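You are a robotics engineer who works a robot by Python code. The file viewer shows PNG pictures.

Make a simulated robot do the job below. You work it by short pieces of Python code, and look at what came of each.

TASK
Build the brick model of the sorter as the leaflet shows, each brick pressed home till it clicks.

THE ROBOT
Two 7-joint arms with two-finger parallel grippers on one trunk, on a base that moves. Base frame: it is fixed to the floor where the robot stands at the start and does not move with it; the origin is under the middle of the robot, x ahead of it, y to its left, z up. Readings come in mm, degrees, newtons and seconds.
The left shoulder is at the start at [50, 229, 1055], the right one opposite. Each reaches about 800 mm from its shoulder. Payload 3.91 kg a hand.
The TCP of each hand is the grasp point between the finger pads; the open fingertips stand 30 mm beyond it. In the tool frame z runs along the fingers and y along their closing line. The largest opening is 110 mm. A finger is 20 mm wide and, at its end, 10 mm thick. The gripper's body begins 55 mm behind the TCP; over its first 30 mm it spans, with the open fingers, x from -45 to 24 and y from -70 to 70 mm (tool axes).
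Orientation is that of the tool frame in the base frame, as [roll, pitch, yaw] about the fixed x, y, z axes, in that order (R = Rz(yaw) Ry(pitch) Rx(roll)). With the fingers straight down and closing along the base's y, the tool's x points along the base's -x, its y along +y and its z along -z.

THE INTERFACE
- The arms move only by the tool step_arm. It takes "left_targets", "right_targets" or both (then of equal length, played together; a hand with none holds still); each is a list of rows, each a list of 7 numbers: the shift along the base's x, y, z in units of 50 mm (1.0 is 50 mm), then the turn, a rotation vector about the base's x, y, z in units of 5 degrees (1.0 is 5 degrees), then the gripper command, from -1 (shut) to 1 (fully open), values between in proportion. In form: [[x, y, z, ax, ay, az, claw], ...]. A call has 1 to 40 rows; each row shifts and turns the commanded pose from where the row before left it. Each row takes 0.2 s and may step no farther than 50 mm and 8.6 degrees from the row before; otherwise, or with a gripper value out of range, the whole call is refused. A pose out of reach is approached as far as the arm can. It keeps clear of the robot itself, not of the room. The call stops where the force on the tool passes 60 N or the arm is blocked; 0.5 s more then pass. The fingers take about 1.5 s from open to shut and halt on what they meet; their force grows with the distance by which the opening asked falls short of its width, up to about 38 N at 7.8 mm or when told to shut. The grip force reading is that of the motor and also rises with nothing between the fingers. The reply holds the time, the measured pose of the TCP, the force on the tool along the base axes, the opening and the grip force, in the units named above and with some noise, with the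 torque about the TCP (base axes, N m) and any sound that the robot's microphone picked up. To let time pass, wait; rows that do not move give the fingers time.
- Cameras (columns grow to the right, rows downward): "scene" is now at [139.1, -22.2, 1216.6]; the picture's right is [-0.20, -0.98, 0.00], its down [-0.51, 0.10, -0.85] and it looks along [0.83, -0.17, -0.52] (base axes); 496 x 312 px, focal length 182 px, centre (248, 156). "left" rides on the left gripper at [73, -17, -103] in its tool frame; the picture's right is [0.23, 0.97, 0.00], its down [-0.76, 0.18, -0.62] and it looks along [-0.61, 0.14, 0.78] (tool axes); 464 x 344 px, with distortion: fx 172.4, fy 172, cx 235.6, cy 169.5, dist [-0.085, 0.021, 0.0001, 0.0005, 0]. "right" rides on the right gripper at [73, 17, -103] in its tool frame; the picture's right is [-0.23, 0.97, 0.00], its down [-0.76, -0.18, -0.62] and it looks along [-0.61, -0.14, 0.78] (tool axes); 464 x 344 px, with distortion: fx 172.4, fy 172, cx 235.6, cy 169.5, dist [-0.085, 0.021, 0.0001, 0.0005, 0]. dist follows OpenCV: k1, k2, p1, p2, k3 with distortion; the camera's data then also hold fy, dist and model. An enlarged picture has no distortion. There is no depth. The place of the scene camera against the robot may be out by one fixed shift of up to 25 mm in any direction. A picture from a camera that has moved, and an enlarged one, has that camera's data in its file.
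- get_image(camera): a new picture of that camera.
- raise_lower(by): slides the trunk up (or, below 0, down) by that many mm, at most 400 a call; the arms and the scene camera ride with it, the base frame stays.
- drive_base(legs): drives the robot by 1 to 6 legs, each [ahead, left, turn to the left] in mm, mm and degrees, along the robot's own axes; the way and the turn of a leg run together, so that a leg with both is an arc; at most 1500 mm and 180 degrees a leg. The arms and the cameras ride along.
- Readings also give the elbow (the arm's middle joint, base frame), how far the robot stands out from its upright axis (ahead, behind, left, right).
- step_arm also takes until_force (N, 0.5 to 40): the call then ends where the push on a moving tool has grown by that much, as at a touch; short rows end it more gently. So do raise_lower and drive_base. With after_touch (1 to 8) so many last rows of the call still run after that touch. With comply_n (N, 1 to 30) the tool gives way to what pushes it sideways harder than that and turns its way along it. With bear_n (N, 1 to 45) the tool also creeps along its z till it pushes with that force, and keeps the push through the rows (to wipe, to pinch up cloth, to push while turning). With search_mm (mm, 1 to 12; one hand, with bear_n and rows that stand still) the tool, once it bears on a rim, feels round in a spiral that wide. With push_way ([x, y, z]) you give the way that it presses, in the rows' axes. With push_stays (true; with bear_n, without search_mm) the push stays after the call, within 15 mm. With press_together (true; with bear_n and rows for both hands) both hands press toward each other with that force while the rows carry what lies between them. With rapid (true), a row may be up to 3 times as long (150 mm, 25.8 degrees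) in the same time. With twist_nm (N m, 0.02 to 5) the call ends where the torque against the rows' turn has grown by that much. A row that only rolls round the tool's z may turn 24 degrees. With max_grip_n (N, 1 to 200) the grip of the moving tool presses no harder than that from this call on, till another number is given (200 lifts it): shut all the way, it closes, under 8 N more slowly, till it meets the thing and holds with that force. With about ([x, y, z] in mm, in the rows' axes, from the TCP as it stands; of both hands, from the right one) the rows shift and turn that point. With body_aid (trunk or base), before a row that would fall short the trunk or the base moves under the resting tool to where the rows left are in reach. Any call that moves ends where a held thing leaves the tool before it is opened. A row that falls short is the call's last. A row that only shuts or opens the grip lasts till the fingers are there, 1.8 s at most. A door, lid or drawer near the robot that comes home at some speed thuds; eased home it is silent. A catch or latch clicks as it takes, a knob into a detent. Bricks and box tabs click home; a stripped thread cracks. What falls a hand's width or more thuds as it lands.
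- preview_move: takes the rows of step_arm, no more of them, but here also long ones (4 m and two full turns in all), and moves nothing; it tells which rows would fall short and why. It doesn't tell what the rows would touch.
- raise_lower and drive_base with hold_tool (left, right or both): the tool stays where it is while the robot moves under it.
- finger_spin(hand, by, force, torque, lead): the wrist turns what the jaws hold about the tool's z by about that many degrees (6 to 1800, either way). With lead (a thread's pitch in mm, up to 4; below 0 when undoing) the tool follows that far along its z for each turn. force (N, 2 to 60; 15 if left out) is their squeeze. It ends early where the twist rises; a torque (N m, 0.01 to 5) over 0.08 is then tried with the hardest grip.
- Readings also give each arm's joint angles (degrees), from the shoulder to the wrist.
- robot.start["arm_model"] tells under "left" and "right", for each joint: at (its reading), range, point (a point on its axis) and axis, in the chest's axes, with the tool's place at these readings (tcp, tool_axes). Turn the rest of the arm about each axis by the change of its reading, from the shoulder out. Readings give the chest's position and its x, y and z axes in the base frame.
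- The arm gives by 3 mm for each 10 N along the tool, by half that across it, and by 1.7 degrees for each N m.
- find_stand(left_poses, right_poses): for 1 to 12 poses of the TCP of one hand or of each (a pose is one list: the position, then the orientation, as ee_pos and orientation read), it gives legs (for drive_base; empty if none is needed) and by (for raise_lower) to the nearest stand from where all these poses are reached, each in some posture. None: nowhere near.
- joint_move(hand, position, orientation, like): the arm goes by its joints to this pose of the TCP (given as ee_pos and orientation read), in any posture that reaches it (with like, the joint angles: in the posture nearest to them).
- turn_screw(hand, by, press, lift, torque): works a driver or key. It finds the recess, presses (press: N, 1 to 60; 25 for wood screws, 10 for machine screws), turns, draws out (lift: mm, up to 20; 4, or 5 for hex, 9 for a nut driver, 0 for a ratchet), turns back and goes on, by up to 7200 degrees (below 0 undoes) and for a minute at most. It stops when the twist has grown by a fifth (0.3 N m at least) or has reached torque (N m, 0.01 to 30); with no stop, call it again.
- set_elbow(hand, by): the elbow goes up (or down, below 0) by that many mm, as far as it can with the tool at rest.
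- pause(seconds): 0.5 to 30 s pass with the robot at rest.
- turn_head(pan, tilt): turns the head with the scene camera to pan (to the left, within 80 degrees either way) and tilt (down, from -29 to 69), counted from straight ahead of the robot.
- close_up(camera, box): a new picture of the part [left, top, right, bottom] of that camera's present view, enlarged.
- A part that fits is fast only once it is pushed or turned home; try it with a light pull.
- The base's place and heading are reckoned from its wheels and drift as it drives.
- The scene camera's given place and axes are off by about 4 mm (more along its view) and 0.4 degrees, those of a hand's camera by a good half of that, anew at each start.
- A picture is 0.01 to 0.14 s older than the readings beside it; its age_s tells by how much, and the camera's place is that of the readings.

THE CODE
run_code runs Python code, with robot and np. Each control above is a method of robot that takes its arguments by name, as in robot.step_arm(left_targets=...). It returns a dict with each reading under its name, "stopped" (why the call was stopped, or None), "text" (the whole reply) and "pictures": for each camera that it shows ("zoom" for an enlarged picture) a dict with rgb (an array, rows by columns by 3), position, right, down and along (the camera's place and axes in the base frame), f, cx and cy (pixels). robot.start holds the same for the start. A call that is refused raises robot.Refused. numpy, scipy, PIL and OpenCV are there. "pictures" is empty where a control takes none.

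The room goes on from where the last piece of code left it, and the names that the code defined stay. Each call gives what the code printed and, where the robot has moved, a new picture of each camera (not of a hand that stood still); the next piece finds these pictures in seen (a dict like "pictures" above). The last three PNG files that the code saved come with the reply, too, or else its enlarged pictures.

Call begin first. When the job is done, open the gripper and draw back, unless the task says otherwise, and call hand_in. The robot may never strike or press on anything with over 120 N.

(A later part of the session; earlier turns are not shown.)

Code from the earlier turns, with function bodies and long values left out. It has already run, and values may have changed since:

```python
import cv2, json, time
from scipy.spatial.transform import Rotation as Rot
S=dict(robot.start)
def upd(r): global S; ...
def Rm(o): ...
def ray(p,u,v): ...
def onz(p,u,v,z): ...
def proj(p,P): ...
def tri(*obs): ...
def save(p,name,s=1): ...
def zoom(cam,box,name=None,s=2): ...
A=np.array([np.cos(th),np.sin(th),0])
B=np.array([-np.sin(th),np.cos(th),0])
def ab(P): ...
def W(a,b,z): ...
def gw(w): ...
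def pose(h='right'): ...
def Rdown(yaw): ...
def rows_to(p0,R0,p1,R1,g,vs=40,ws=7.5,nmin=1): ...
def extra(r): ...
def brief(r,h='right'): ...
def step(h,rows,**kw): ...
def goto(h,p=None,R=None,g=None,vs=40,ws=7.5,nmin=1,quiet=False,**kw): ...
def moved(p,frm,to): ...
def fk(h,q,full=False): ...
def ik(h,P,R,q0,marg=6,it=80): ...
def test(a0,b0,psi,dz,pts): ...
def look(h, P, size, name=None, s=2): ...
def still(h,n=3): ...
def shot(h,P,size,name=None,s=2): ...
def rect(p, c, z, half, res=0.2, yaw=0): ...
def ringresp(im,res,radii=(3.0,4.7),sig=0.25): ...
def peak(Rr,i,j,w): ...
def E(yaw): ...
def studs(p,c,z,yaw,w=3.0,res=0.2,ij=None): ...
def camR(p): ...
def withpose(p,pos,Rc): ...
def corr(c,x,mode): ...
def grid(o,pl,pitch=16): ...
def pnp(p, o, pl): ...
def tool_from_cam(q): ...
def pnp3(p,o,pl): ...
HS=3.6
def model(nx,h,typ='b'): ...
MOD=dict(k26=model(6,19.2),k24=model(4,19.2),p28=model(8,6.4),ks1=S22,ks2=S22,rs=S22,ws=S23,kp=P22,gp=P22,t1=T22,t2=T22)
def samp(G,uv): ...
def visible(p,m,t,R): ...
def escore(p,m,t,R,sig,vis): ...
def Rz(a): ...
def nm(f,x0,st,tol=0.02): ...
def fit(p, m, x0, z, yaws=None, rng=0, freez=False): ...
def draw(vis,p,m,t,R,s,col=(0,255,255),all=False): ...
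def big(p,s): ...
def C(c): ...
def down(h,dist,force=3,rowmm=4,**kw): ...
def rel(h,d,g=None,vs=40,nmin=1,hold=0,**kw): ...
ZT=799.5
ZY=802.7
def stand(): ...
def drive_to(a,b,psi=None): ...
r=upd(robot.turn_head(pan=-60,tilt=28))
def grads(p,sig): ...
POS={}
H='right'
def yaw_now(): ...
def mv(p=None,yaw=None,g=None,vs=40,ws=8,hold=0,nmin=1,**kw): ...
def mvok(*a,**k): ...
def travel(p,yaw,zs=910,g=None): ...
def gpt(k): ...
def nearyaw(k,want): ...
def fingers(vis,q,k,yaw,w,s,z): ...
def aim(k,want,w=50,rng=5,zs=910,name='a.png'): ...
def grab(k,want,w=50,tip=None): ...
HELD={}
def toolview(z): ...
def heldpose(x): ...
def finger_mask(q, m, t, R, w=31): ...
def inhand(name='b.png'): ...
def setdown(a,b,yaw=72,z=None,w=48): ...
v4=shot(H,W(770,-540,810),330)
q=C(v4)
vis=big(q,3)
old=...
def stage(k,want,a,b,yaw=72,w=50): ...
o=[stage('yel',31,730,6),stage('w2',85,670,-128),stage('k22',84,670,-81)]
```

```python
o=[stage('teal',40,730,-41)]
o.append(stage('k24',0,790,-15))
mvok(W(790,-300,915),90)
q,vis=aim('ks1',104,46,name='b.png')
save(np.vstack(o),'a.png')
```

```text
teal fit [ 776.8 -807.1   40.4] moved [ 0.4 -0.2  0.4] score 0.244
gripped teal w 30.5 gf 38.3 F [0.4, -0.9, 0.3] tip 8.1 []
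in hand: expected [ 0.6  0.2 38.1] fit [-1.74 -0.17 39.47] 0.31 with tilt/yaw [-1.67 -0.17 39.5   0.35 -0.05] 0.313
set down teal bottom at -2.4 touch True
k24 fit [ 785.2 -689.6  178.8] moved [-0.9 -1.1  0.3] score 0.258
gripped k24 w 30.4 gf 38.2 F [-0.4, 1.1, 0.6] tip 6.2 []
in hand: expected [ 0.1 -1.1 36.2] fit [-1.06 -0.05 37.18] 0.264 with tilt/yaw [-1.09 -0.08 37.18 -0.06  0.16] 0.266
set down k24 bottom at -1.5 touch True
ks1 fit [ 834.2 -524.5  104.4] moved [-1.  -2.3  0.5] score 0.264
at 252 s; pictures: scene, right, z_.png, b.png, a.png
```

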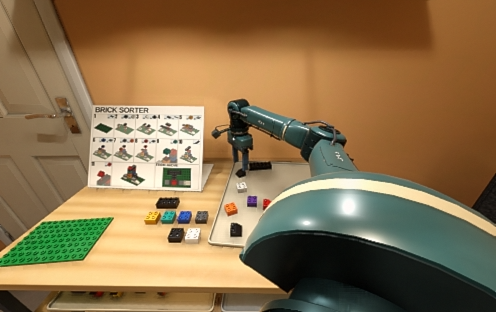

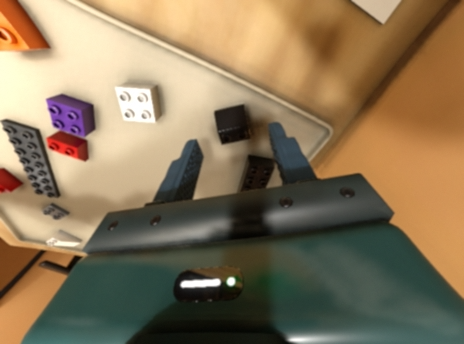

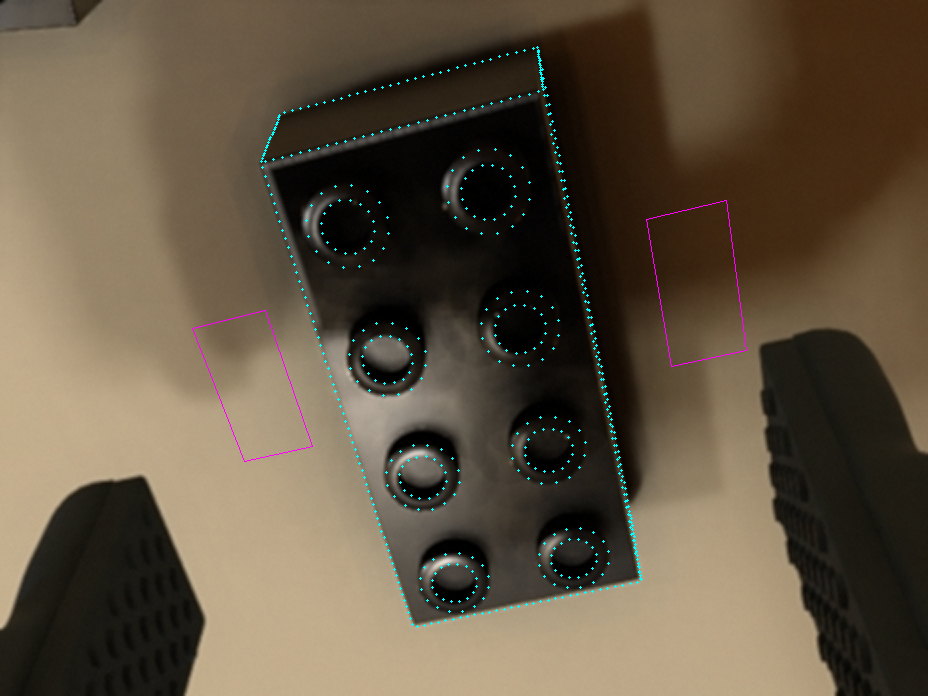

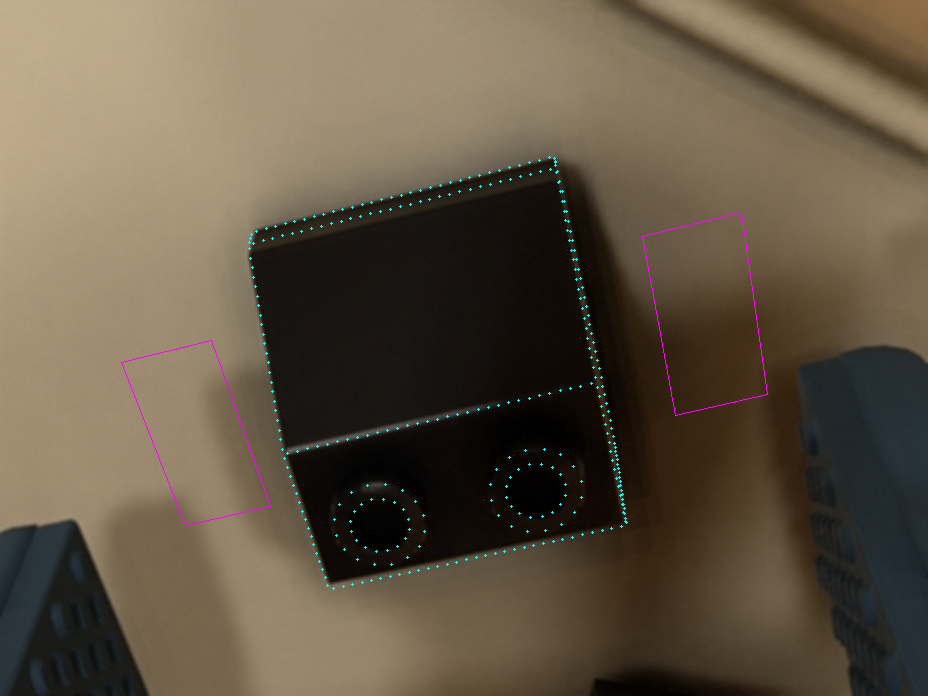

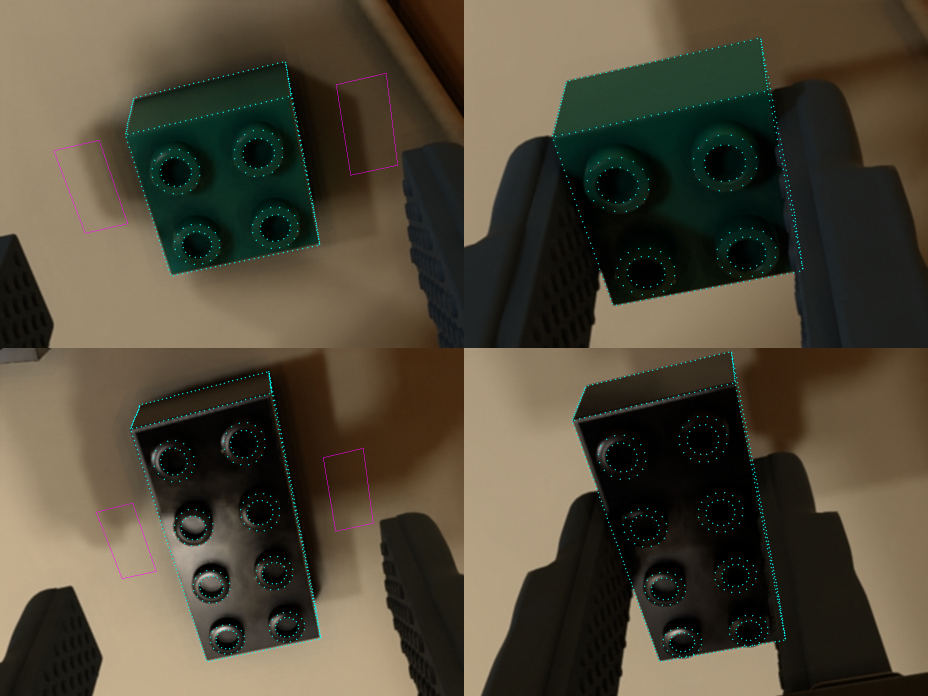

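```python
import inspect
def model(nx,h,typ='b',lip=6.4,gap=0.15):
    L=nx*8-gap;Wd=16-gap
    if typ=='s': prof=[(-L,0),(L,0),(L,lip),(-nx*8+16,h),(-L,h)];st=[(-(nx-1)*8,y) for y in(-8,8)]
    else:
        prof=[(-L,0),(L,0),(L,h),(-L,h)];st=[((i-(nx-1)/2)*16,y) for i in range(nx) for y in(-8,8)] if typ=='b' else []
    n=len(prof);ed=[];N=[]
    for i in range(n):
        d=np.subtract(prof[(i+1)%n],prof[i]);v=np.array([d[1],0,-d[0]]);N.append(v/np.linalg.norm(v))
    for i in range(n):
        a,b=prof[i],prof[(i+1)%n]
        for s in(-1,1): ed.append(((a[0],s*Wd,a[1]),(b[0],s*Wd,b[1]),N[i],np.array([0,s,0.])))
        ed.append(((a[0],-Wd,a[1]),(a[0],Wd,a[1]),N[i],N[i-1]))
    P=[];T=[];N1=[];N2=[];Wt=[];ID=[]
    for k,(a,b,n1,n2) in enumerate(ed):
        a=np.array(a,float);b=np.array(b,float);l=np.linalg.norm(b-a);m=max(2,int(l/1.0))
        for t in (np.arange(m)+.5)/m: P.append(a+t*(b-a));T.append((b-a)/l);N1.append(n1);N2.append(n2);Wt.append(1.);ID.append(k)
    for (x,y) in st:
        for r in(2.95,4.55):
            for t in np.arange(16)*2*np.pi/16:
                P.append([x+r*np.cos(t),y+r*np.sin(t),h+HS]);T.append([-np.sin(t),np.cos(t),0]);N1.append([0,0,1]);N2.append([0,0,1]);Wt.append(0.6);ID.append(-1)
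    V=np.array([(x,s*Wd,z) for x,z in prof for s in(-1,1)])
    return dict(P=np.array(P),T=np.array(T,float),N1=np.array(N1,float),N2=np.array(N2,float),W=np.array(Wt),ID=np.array(ID),V=V,nx=nx,h=h,typ=typ,st=st)
for k in MOD: MOD[k]=model(MOD[k]['nx'],MOD[k]['h'],MOD[k]['typ'],gap=0.25)
grab('ks1',104,46);inhand('a.png')
mvok(W(790,-290,915),80);setdown(670,-34)
mvok(W(790,-290,915),79)
p0,_=pose(H);c=gpt('k26')
rows=[list(np.r_[(np.r_[c[:2],905]-p0)/50,0,0,0,0.]),[0,0,-1.35,0,0,0,0]]
print(robot.preview_move(right_targets=[[float(v) for v in r_] for r_ in rows])['text'])
```

```text
gripped ks1 w 30.4 gf 37.9 F [-0.6, 0.3, -0.6] tip 5.5 []
in hand: expected [ 2.7  0.5 35.5] fit [ 3.65  0.07 36.52] 0.332 with tilt/yaw [ 3.740e+00 -2.000e-02  3.675e+01  1.080e+00  5.400e-01] 0.349
set down ks1 bottom at -1.1 touch True
every row is in reach
at 268 s; pictures: scene, right, a.png
```

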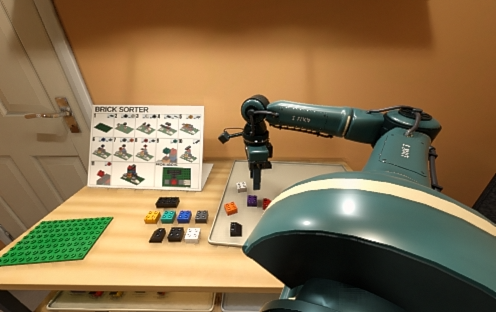

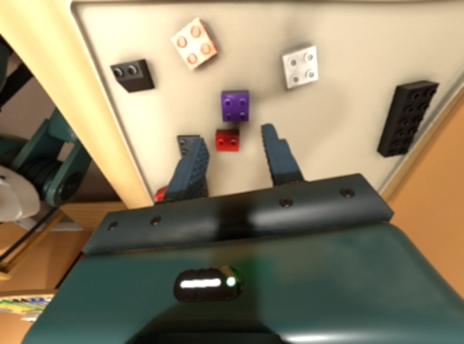

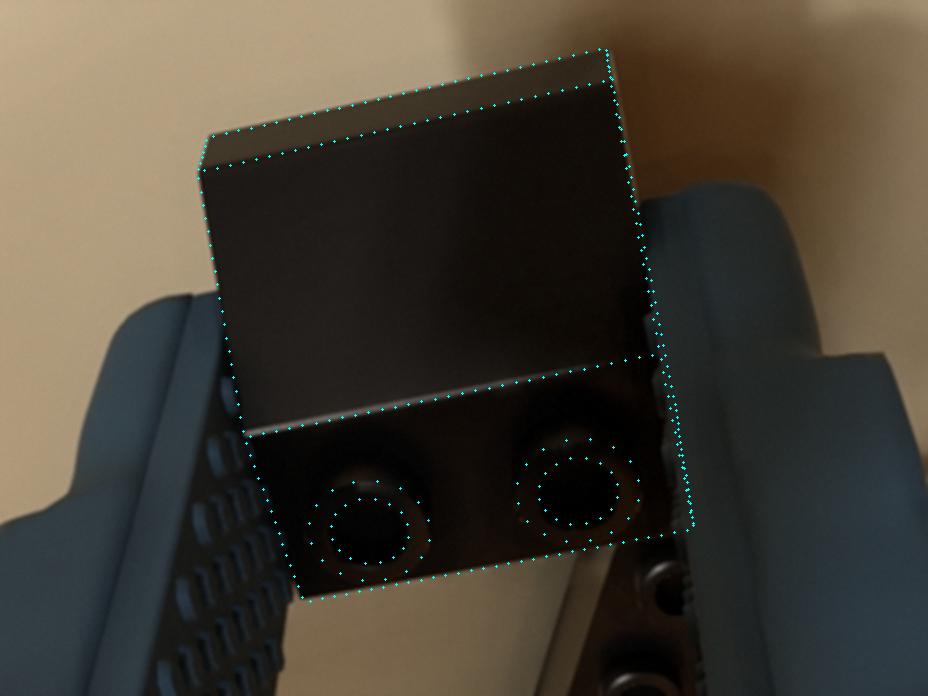

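```python
c=gpt('k26')
mvok(np.r_[c[:2],890]-A*70,79,g=gw(56))
r=mv(np.r_[c[:2],880],79,vs=5,until_force=3);brief(r)
if not r['stopped']:
    q,vis=aim('k26',79,46,zs=870)
    look('scene',pose(H)[0]+[0,0,100],150,'b.png')
```

```text
t 272.8 right pos [859.4, -614.7, 880.6] ab [1007.3 -319.   880.6] ori [180.0, -0.2, 79.1] F [0.8, 0.0, -0.2] w 56.3 gf 0.1 J [72.2, 79.2, -61.4, 50.8, -99.4, 96.4, -67.4] stopped: None []
k26 fit [ 858.6 -616.8   79.2] moved [-2.  -0.9  0.1] score 0.203
at 274 s; pictures: scene, right, a.png, b.png
```

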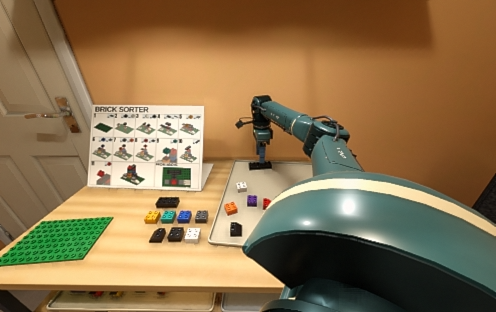

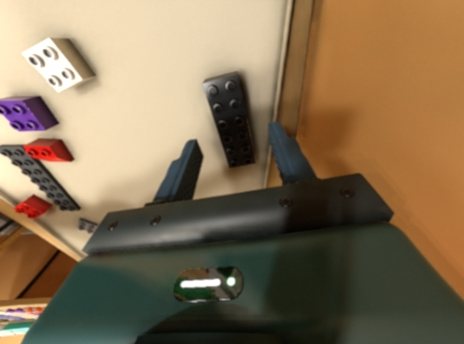

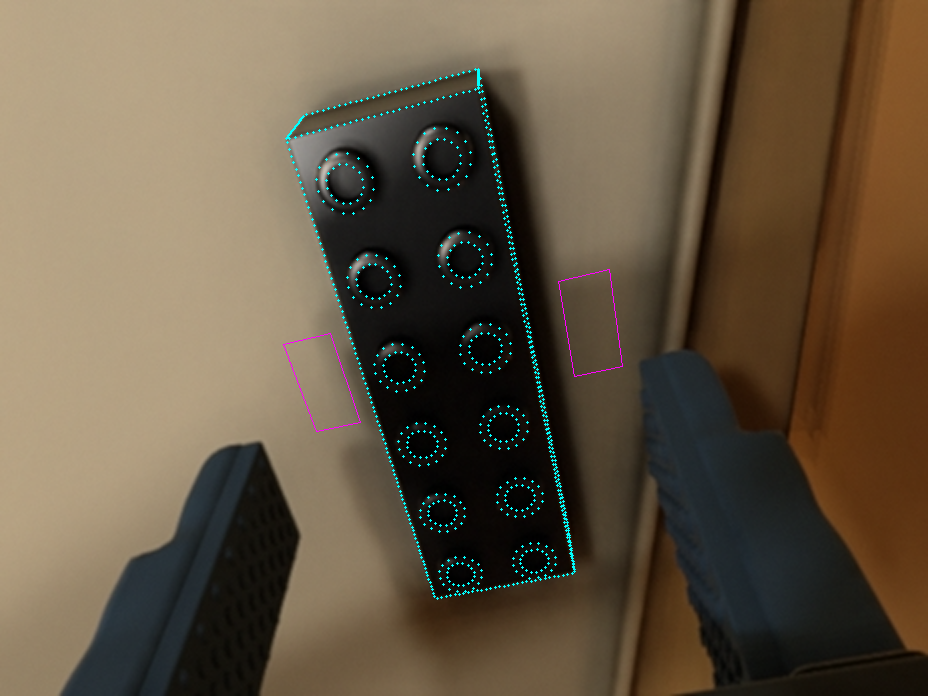

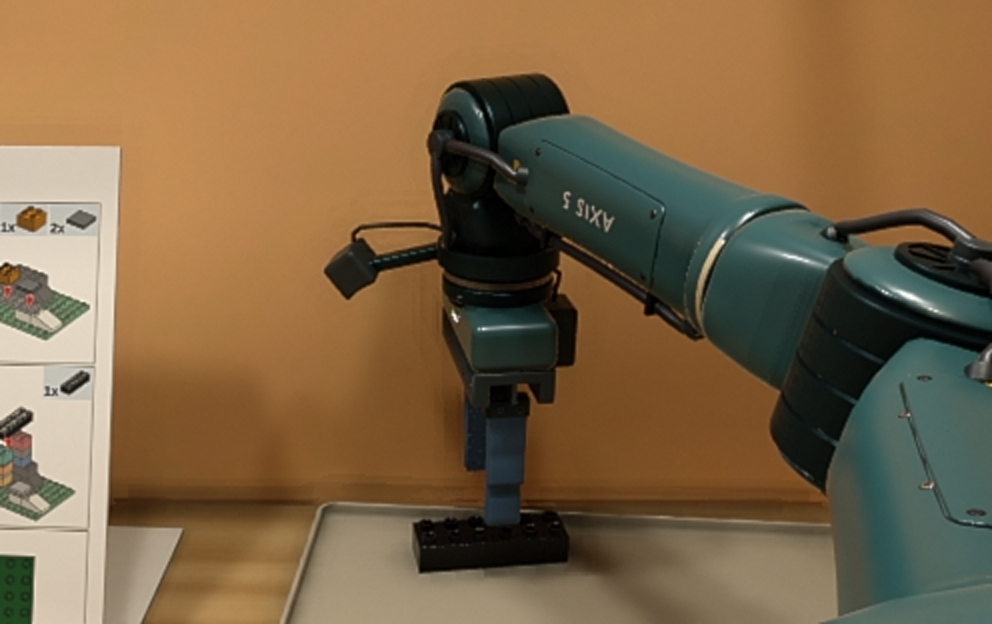

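```python
grab('k26',79,46);inhand('a.png')
mvok(W(790,-300,915),75);setdown(790,-112)
mvok(W(800,-400,915),60)
def prev(p,yaw,z2):
    p0,_=pose(H)
    rows=[[float(v) for v in np.r_[(np.array(p)-p0)/50,0,0,(yaw-yaw_now())/5,0.]],[0,0,float((z2-p[2])/50),0,0,0,0]]
    return robot.preview_move(right_targets=rows)['text']
for k,y in[('t1',49),('kp',34),('t2',18),('t2',-72),('ws',20),('gp',30)]:
    print(k,y,prev(np.r_[POS[k][:2],905],y,833))
```

```text
gripped k26 w 30.3 gf 37.7 F [0.4, -0.1, 0.1] tip 6.8 []
in hand: expected [-0.6 -0.1 36.8] fit [ 1.51  0.07 36.44] 0.254 with tilt/yaw [ 1.4   0.09 36.47 -0.41 -0.14] 0.257
set down k26 bottom at 0.5 touch True
t1 49 every row is in reach
kp 34 every row is in reach
t2 18 every row is in reach
t2 -72 every row is in reach
ws 20 right hand would fall short: row 1, 2 (row 1: joint 2, 6 at its end (1 is at the shoulder); short by 59.0 mm and 10.0 degrees; another posture of the arm reaches the last pose; with body_aid the robot looks for a place from which the rows are in reach)
gp 30 right hand would fall short: row 2 (row 2: joint 2, 6 at its end (1 is at the shoulder); short by 59.0 mm and 0.0 degrees; another posture of the arm reaches the last pose; with body_aid the robot looks for a place from which the rows are in reach)
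at 290 s; pictures: scene, right, a.png
```

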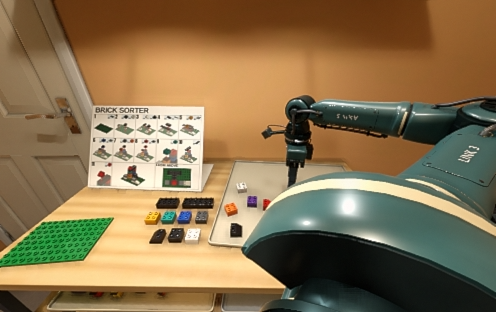

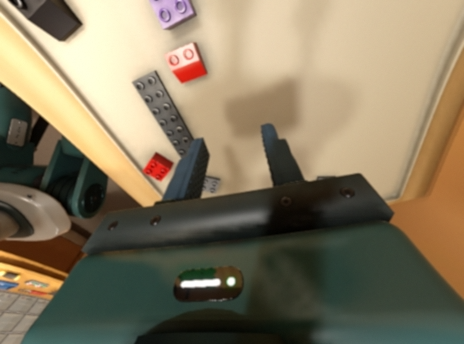

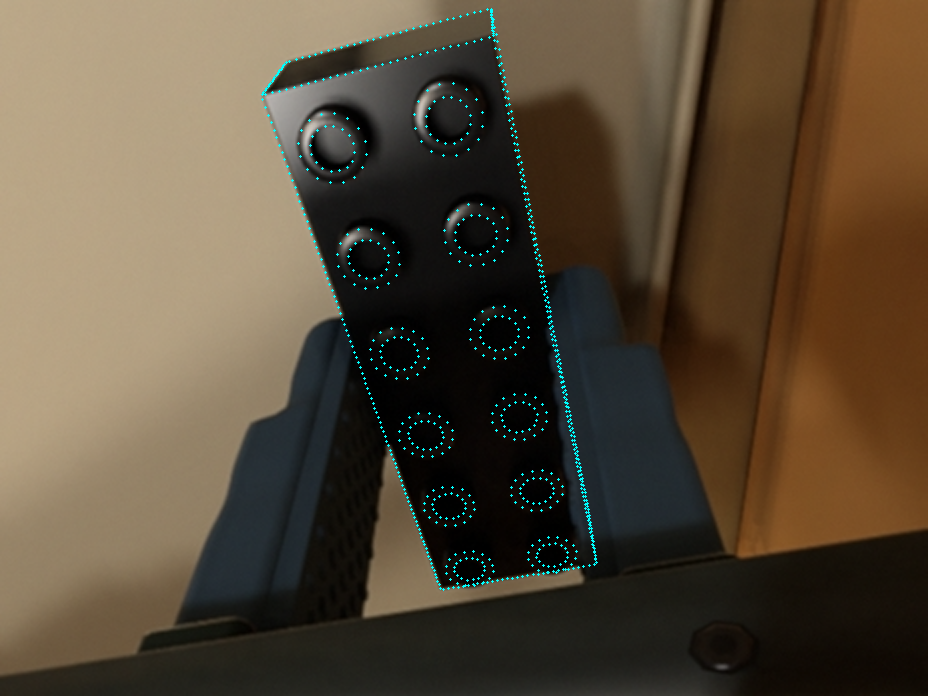

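```python
q,vis=aim('t1',49,48);print('elbow',ab(np.array(S['right_elbow'])).round())
grab('t1',49,48);inhand()
```

```text
t1 fit [ 664.1 -822.5   49. ] moved [ 0.4 -1.4  0.1] score 0.351
elbow [ 593. -631. 1103.]
touch at 1.6 True
gripped t1 w 30.4 gf 37.9 F [-0.5, -0.2, 0.2] tip 2.0 []
in hand: expected [ 1.   1.8 32. ] fit [ 0.37  0.1  31.27] 0.333 with tilt/yaw [-0.44 -0.22 32.45 -1.51  0.53] 0.36
at 300 s; pictures: scene, right, a.png, b.png
```

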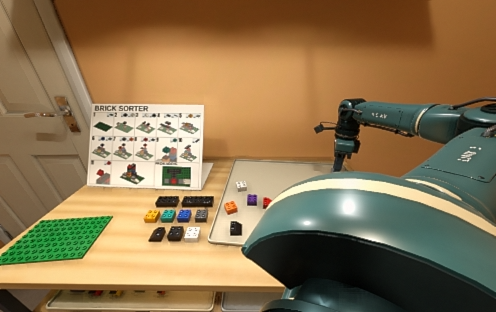

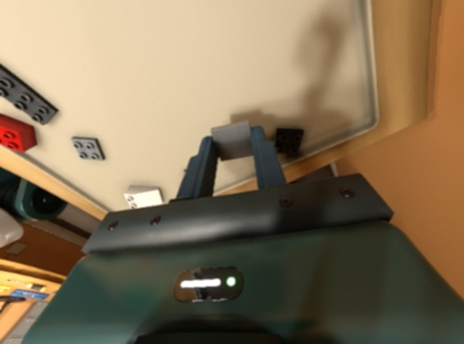

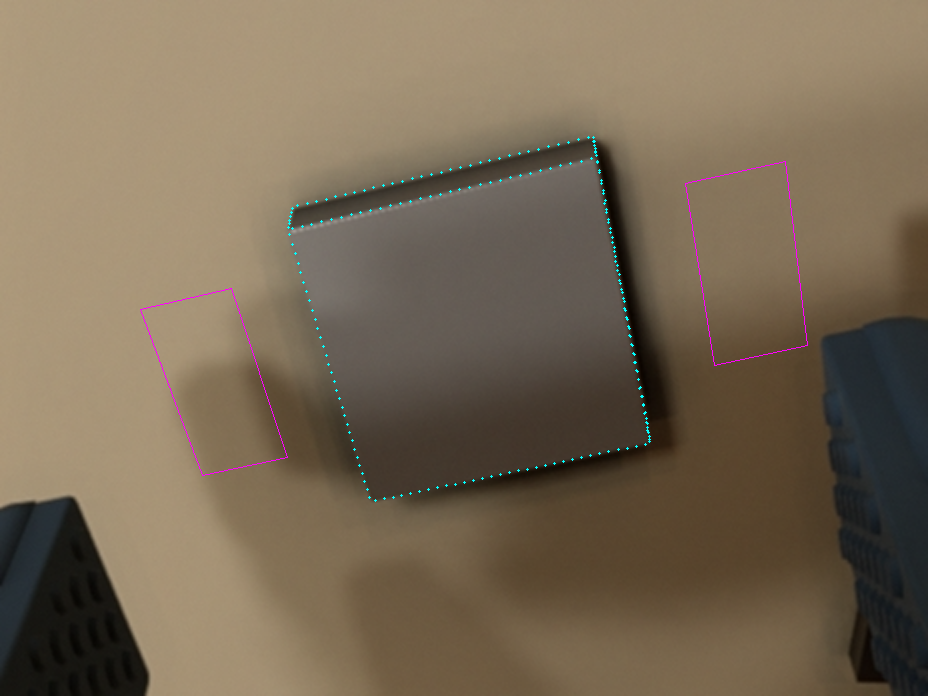

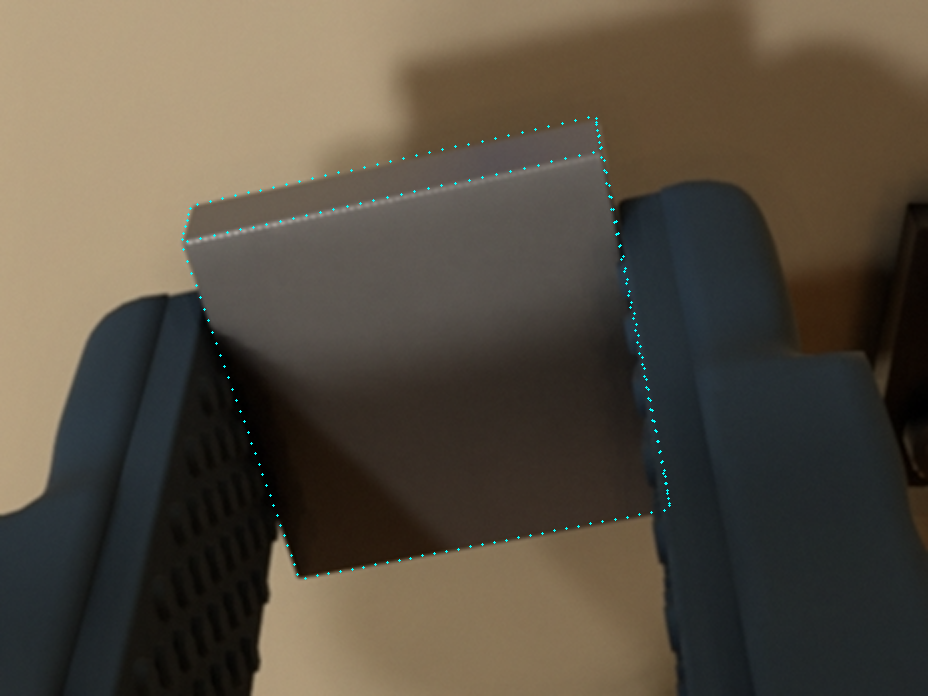

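```python
mvok(W(790,-300,910),65);setdown(610,-25)
travel(W(790,-300,910),55)
q,vis=aim('kp',34,44);print('elbow',ab(np.array(S['right_elbow'])).round(),S['right_joint angles'])
```

```text
set down t1 bottom at -0.4 touch True
kp fit [ 678.2 -888.6   33.5] moved [ 1.4 -1.9 -0.7] score 0.224
elbow [ 621. -616. 1083.] [77.0, 118.8, -87.0, 59.5, -80.3, 86.1, -52.2]
at 317 s; pictures: scene, right, a.png
```

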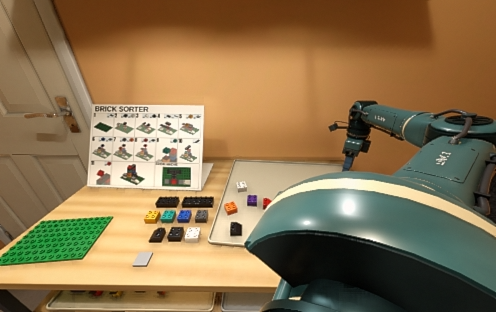

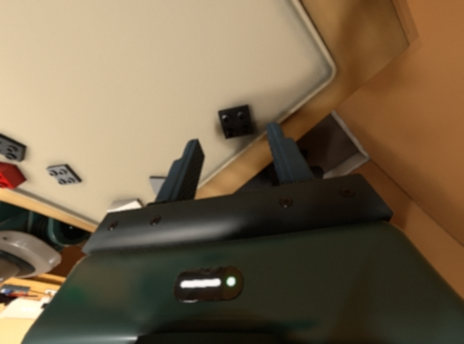

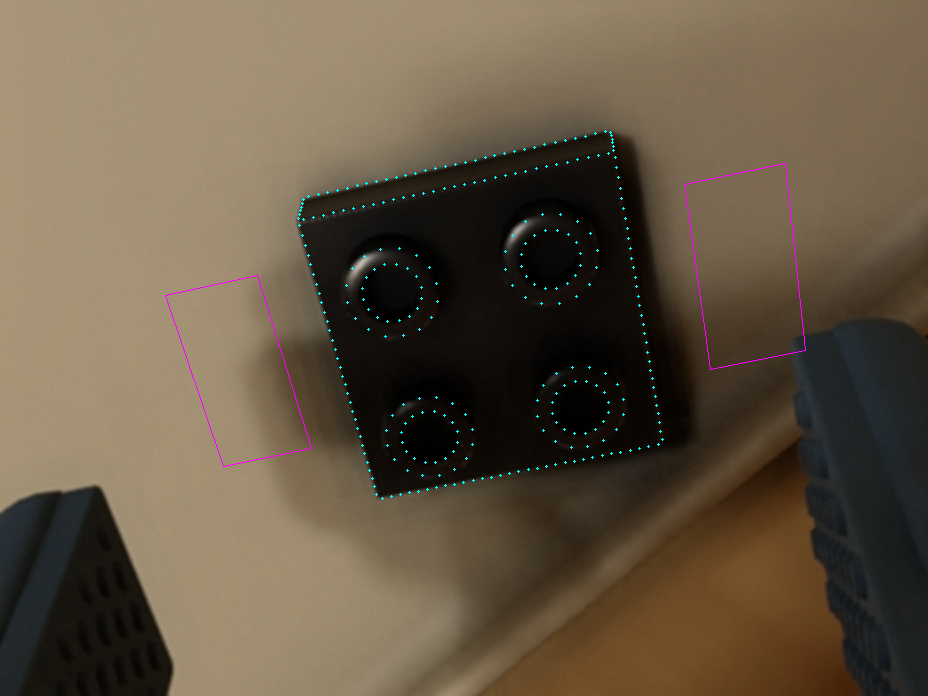

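```python
OFF={}
def gpt(k):
    x=POS[k];off=-(MOD[k]['nx']-2)*8-3 if MOD[k]['typ']=='s' else 0
    return x[:3]+Rz(x[3])[:,0]*OFF.get(k,off)
OFF['kp']=6
grab('kp',34,41);inhand();del OFF['kp']
mvok(W(790,-300,910),65);setdown(610,22)
travel(W(800,-300,910),45);mvok(W(820,-500,900),30)
q,vis=aim('t2',18,42,zs=895);print('elbow',ab(np.array(S['right_elbow'])).round(),S['right_joint angles'])
```

```text
touch at 1.3 True
gripped kp w 30.6 gf 38.2 F [-0.3, -0.1, 0.2] tip 1.4 []
in hand: expected [-8.3 -0.8 31.4] fit [-8.52 -0.05 32.26] 0.338 with tilt/yaw [-8.09  0.09 31.61  0.83  0.23] 0.342
set down kp bottom at -0.4 touch True
t2 fit [ 552.2 -827.3   18.5] moved [-1.2 -0.7  0.5] score 0.327
elbow [ 484. -668. 1096.] [80.2, 145.1, -89.0, 100.0, -83.1, 84.3, -22.0]
at 341 s; pictures: scene, right, b.png, a.png
```

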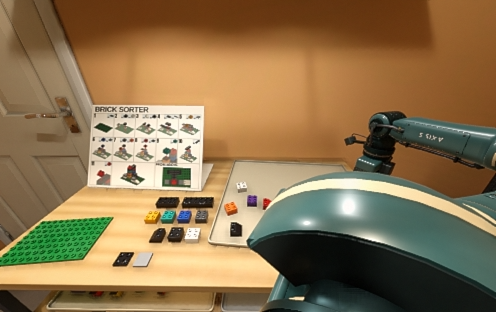

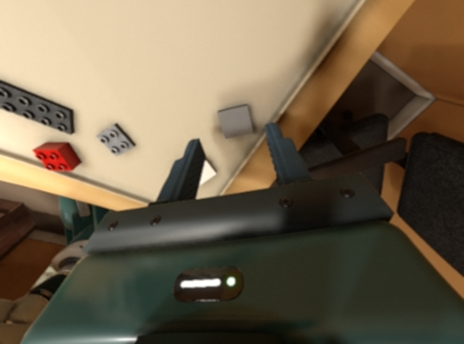

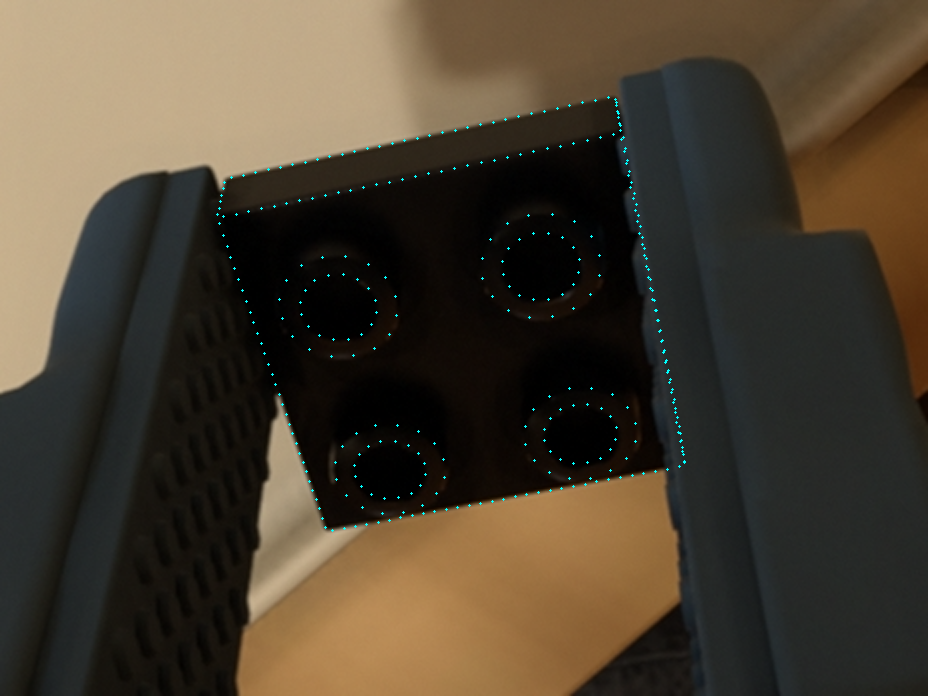

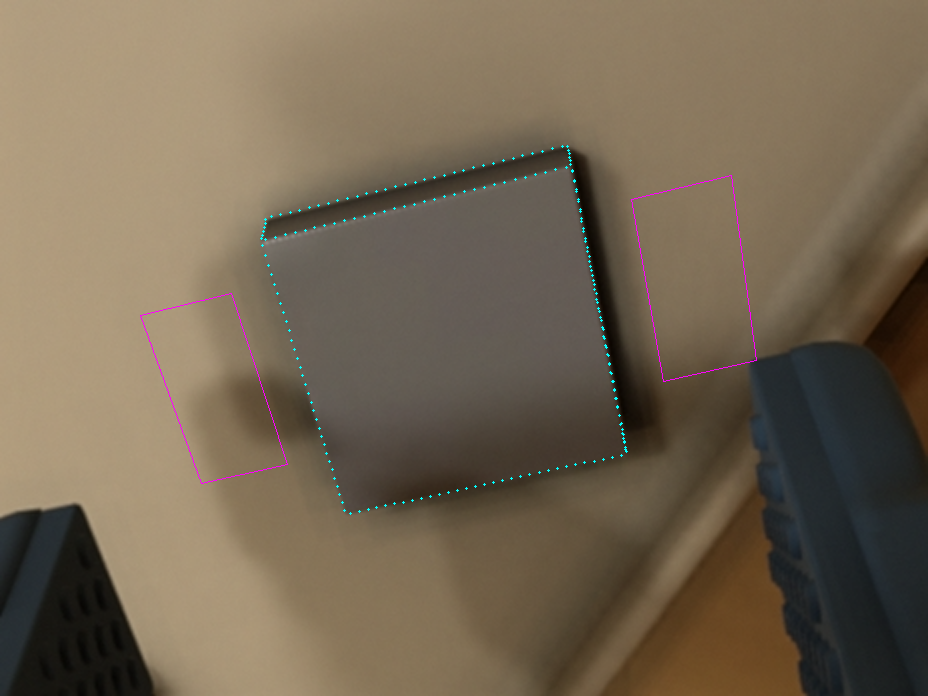

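```python
OFF['t2']=7
grab('t2',18,40);inhand();del OFF['t2']
mvok(W(820,-500,900),30);mvok(W(790,-300,910),65);setdown(610,-72)
travel(W(780,-300,930),90);brief(r)
```

```text
touch at 1.6 True
gripped t2 w 30.6 gf 37.7 F [0.3, 0.7, 0.1] tip 3.3 []
in hand: expected [-8.  -2.  33.3] fit [-8.59 -0.3  33.76] 0.298 with tilt/yaw [-7.34  0.18 31.9   1.69  0.06] 0.311
set down t2 bottom at -2.5 touch True
t 361.1 right pos [651.7, -528.1, 930.8] ab [ 783.  -300.9  930.8] ori [-179.6, -0.3, 89.9] F [-0.3, -0.1, -0.6] w 47.7 gf 0.1 J [80.3, 106.6, -69.1, 116.6, -81.8, 98.9, -37.2] stopped: None []
at 361 s; pictures: scene, right, b.png
```

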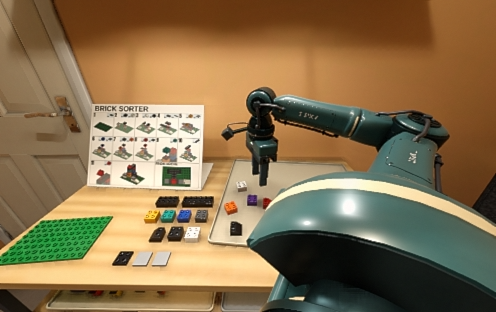

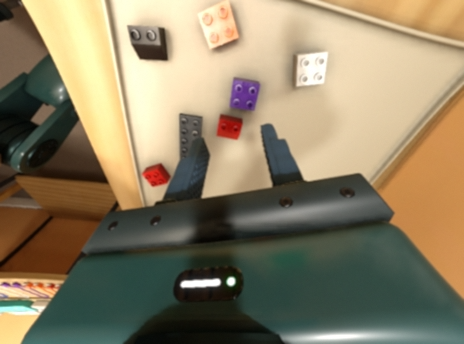

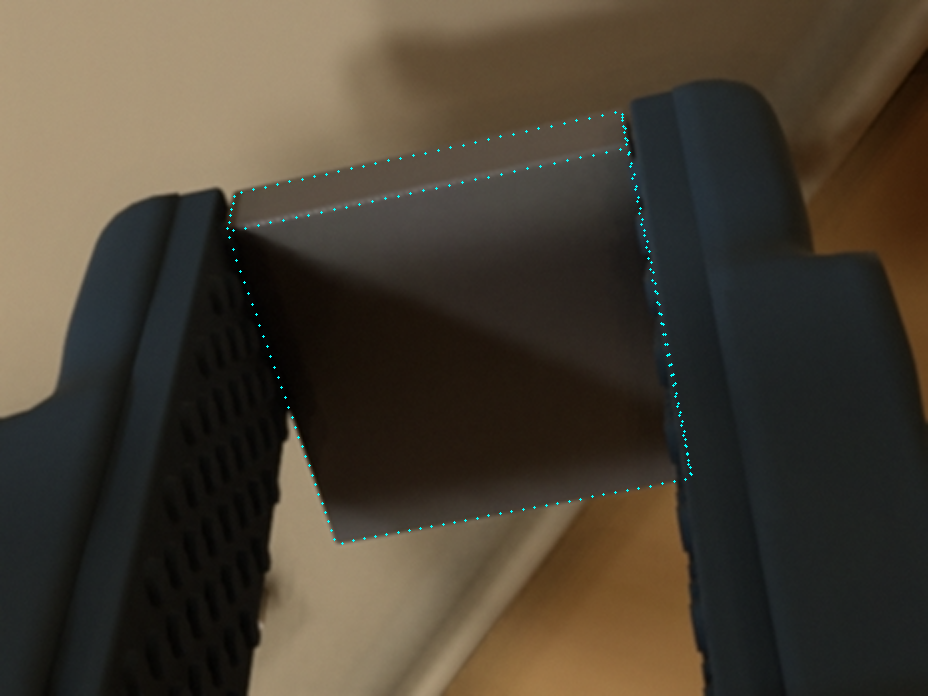

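```python
mvok(W(690,-60,930),110)
drive_to(205,-270)
r=upd(robot.drive_base(legs=[[0,0,-40]]));print(stand(),r['stopped'],extra(r))
r=upd(robot.turn_head(pan=-25,tilt=35))
mvok(W(690,-540,925),90,g=1,hold=4);brief(r)
v5=shot(H,W(700,-560,810),240);q=C(v5);vis=big(q,3)
for k,(a,b,ys) in dict(ws=(695,-597,range(0,360,10)),gp=(707,-493,range(0,90,10))).items():
    m=MOD[k];X=W(a,b,0);x,s=fit(q,m,[X[0],X[1],0],ZY,ys,12.5);print(k,x.round(1),round(s,3),ab(np.r_[x[:2],0]).round(),'yaw to table',round(x[2]+18));POS[k]=np.r_[x[:2],ZY,x[2]]
    draw(vis,q,m,POS[k][:3],Rz(x[2]),3)
save(vis,'a.png')
```

```text
stand [ 205.1 -267.5   59.7] None []
[ 201.91846666 -266.44448356   19.5       ] None []
t 369.2 right pos [488.0, -727.0, 927.4] ab [ 688.8 -540.6  927.4] ori [179.9, 0.1, 90.1] F [0.3, -0.4, -0.3] w 110.1 gf 0.1 J [76.9, 84.9, -64.8, 112.0, -86.6, 101.6, -61.5] stopped: None []
ws [ 483.3 -779.1  303.4] 0.199 [ 700. -592.    0.] yaw to table 321
gp [ 521.5 -687.    29.7] 0.186 [ 708. -492.    0.] yaw to table 48
at 369 s; pictures: scene, right, left, a.png
```

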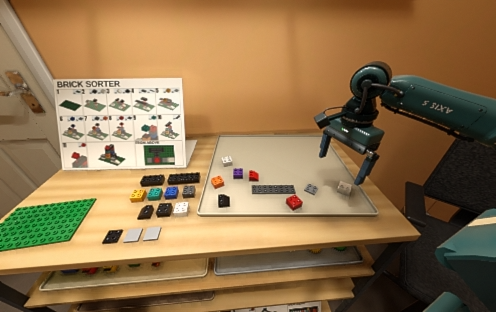

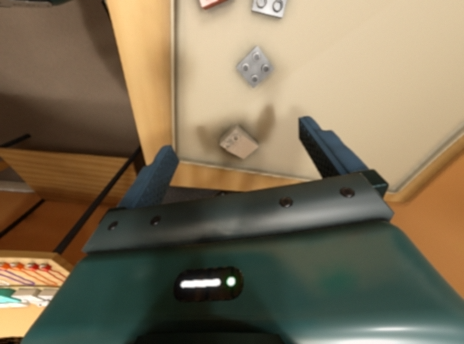

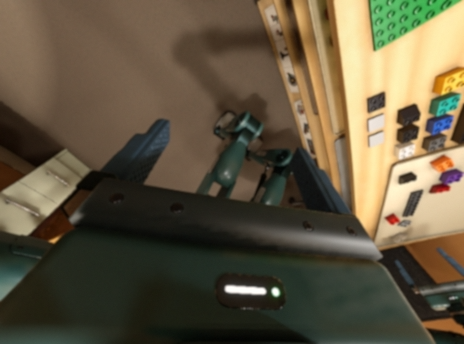

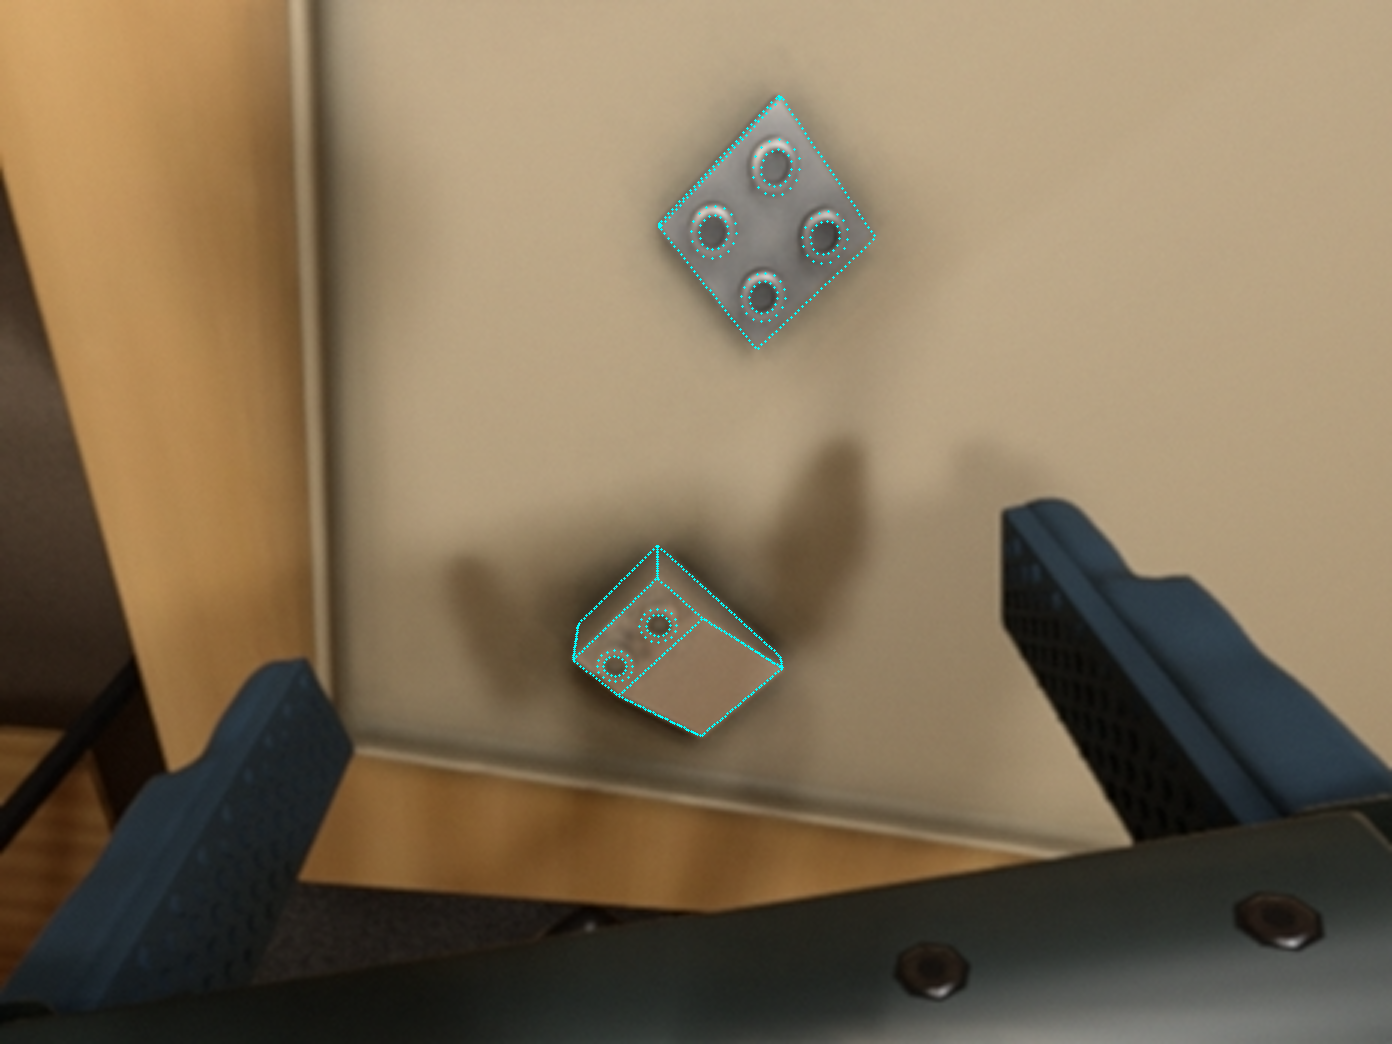

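```python
def gpt(k):
    x=POS[k];off=-2 if MOD[k]['typ']=='s' else 0
    return x[:3]+Rz(x[3])[:,0]*OFF.get(k,off)
q,vis=aim('ws',123,48);grab('ws',123,48);inhand();print(HELD)
setdown(785,-415,72,ZY)
travel(W(690,-330,940),90,940)
drive_to(205,60)
r=upd(robot.turn_head(pan=-8,tilt=38));print(stand());brief(r)
```

```text
ws fit [ 483.6 -778.6  303.6] moved [0.4 0.5 0.2] score 0.312
gripped ws w 30.3 gf 37.9 F [-0.2, -0.3, -0.6] tip 8.8 []
in hand: expected [-2.8  0.8 38.8] fit [-2.68  0.04 38.19] 0.257 with tilt/yaw [-2.91  0.12 38.23 -0.69 -0.37] 0.278
{'k': 'ws', 't': array([-2.68229182,  0.04314669, 38.19388268]), 'rel': 180, 'y5': array([-2.90890803,  0.11942647, 38.22633583, -0.68969642, -0.36699855])}
set down ws bottom at 0.8 touch True
stand [204.9  65.7  19.5] None []
[204.91697646  66.05583063  19.5       ]
t 391.8 right pos [657.0, -213.7, 939.1] ab [ 6.909e+02 -2.000e-01  9.391e+02] ori [179.7, 0.1, 90.1] F [-0.3, 0.7, -0.2] w 48.4 gf 0.1 J [87.0, 50.3, -73.6, 107.8, -87.8, 103.9, -31.1] stopped: None []
at 392 s; pictures: scene, right, left, a.png, b.png
```

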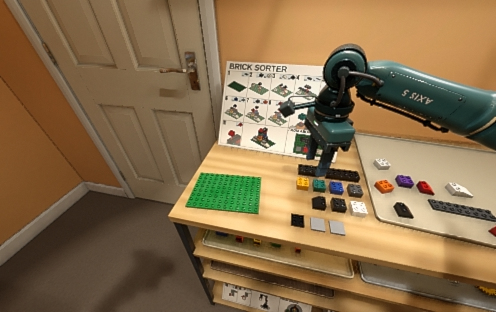

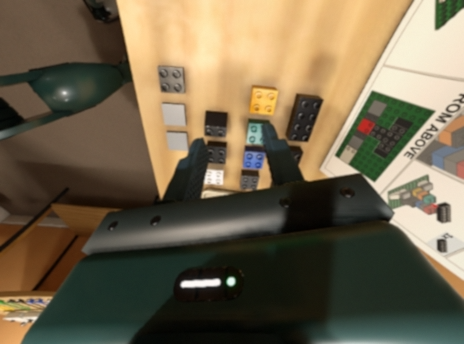

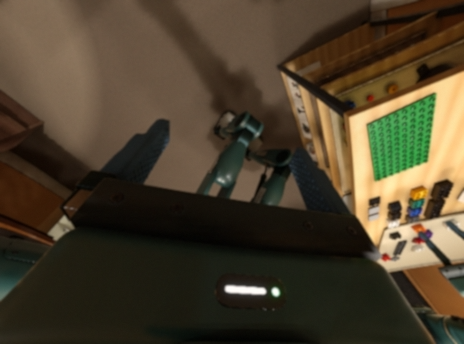

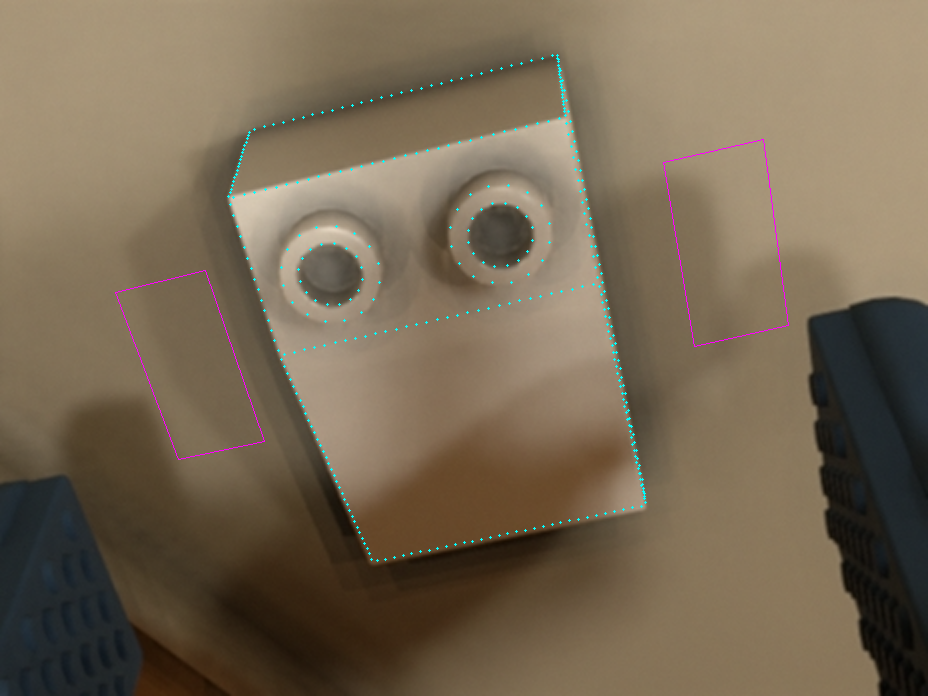

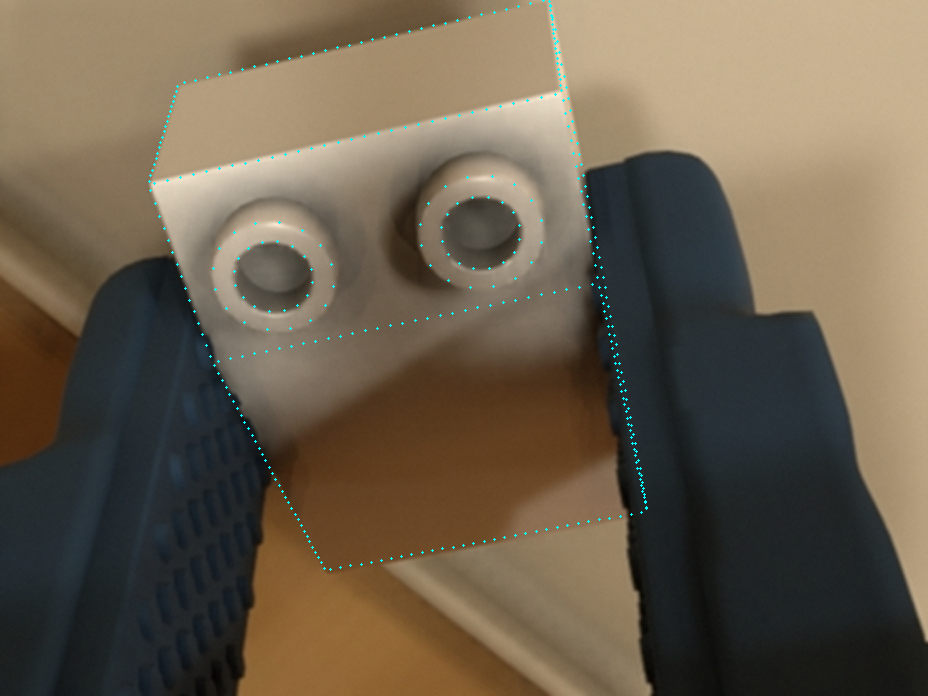

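```python
mvok(W(720,100,960),162,g=1)
Rt_=Rot.from_rotvec(-B*np.radians(28)).as_matrix()@Rdown(162)
goto(H,W(790,150,960),Rt_);still(H,3)
p=robot.get_image(camera=H)['pictures'][H]
zz=zoom(H,[60,0,400,252])
save(zz['rgb'][::-1,::-1].copy(),'a.png',3)
```

```text
t 395.6 right pos [796.6, -100.0, 959.2] ab [788.5 151.1 959.2] ori [-180.0, 28.1, 162.6] F [0.7, 0.3, -0.7] w 109.5 gf 0.0 J [97.3, 24.1, -87.5, 86.1, -111.4, 91.3, -100.3] stopped: None []
at 396 s; pictures: scene, right, a.png
```

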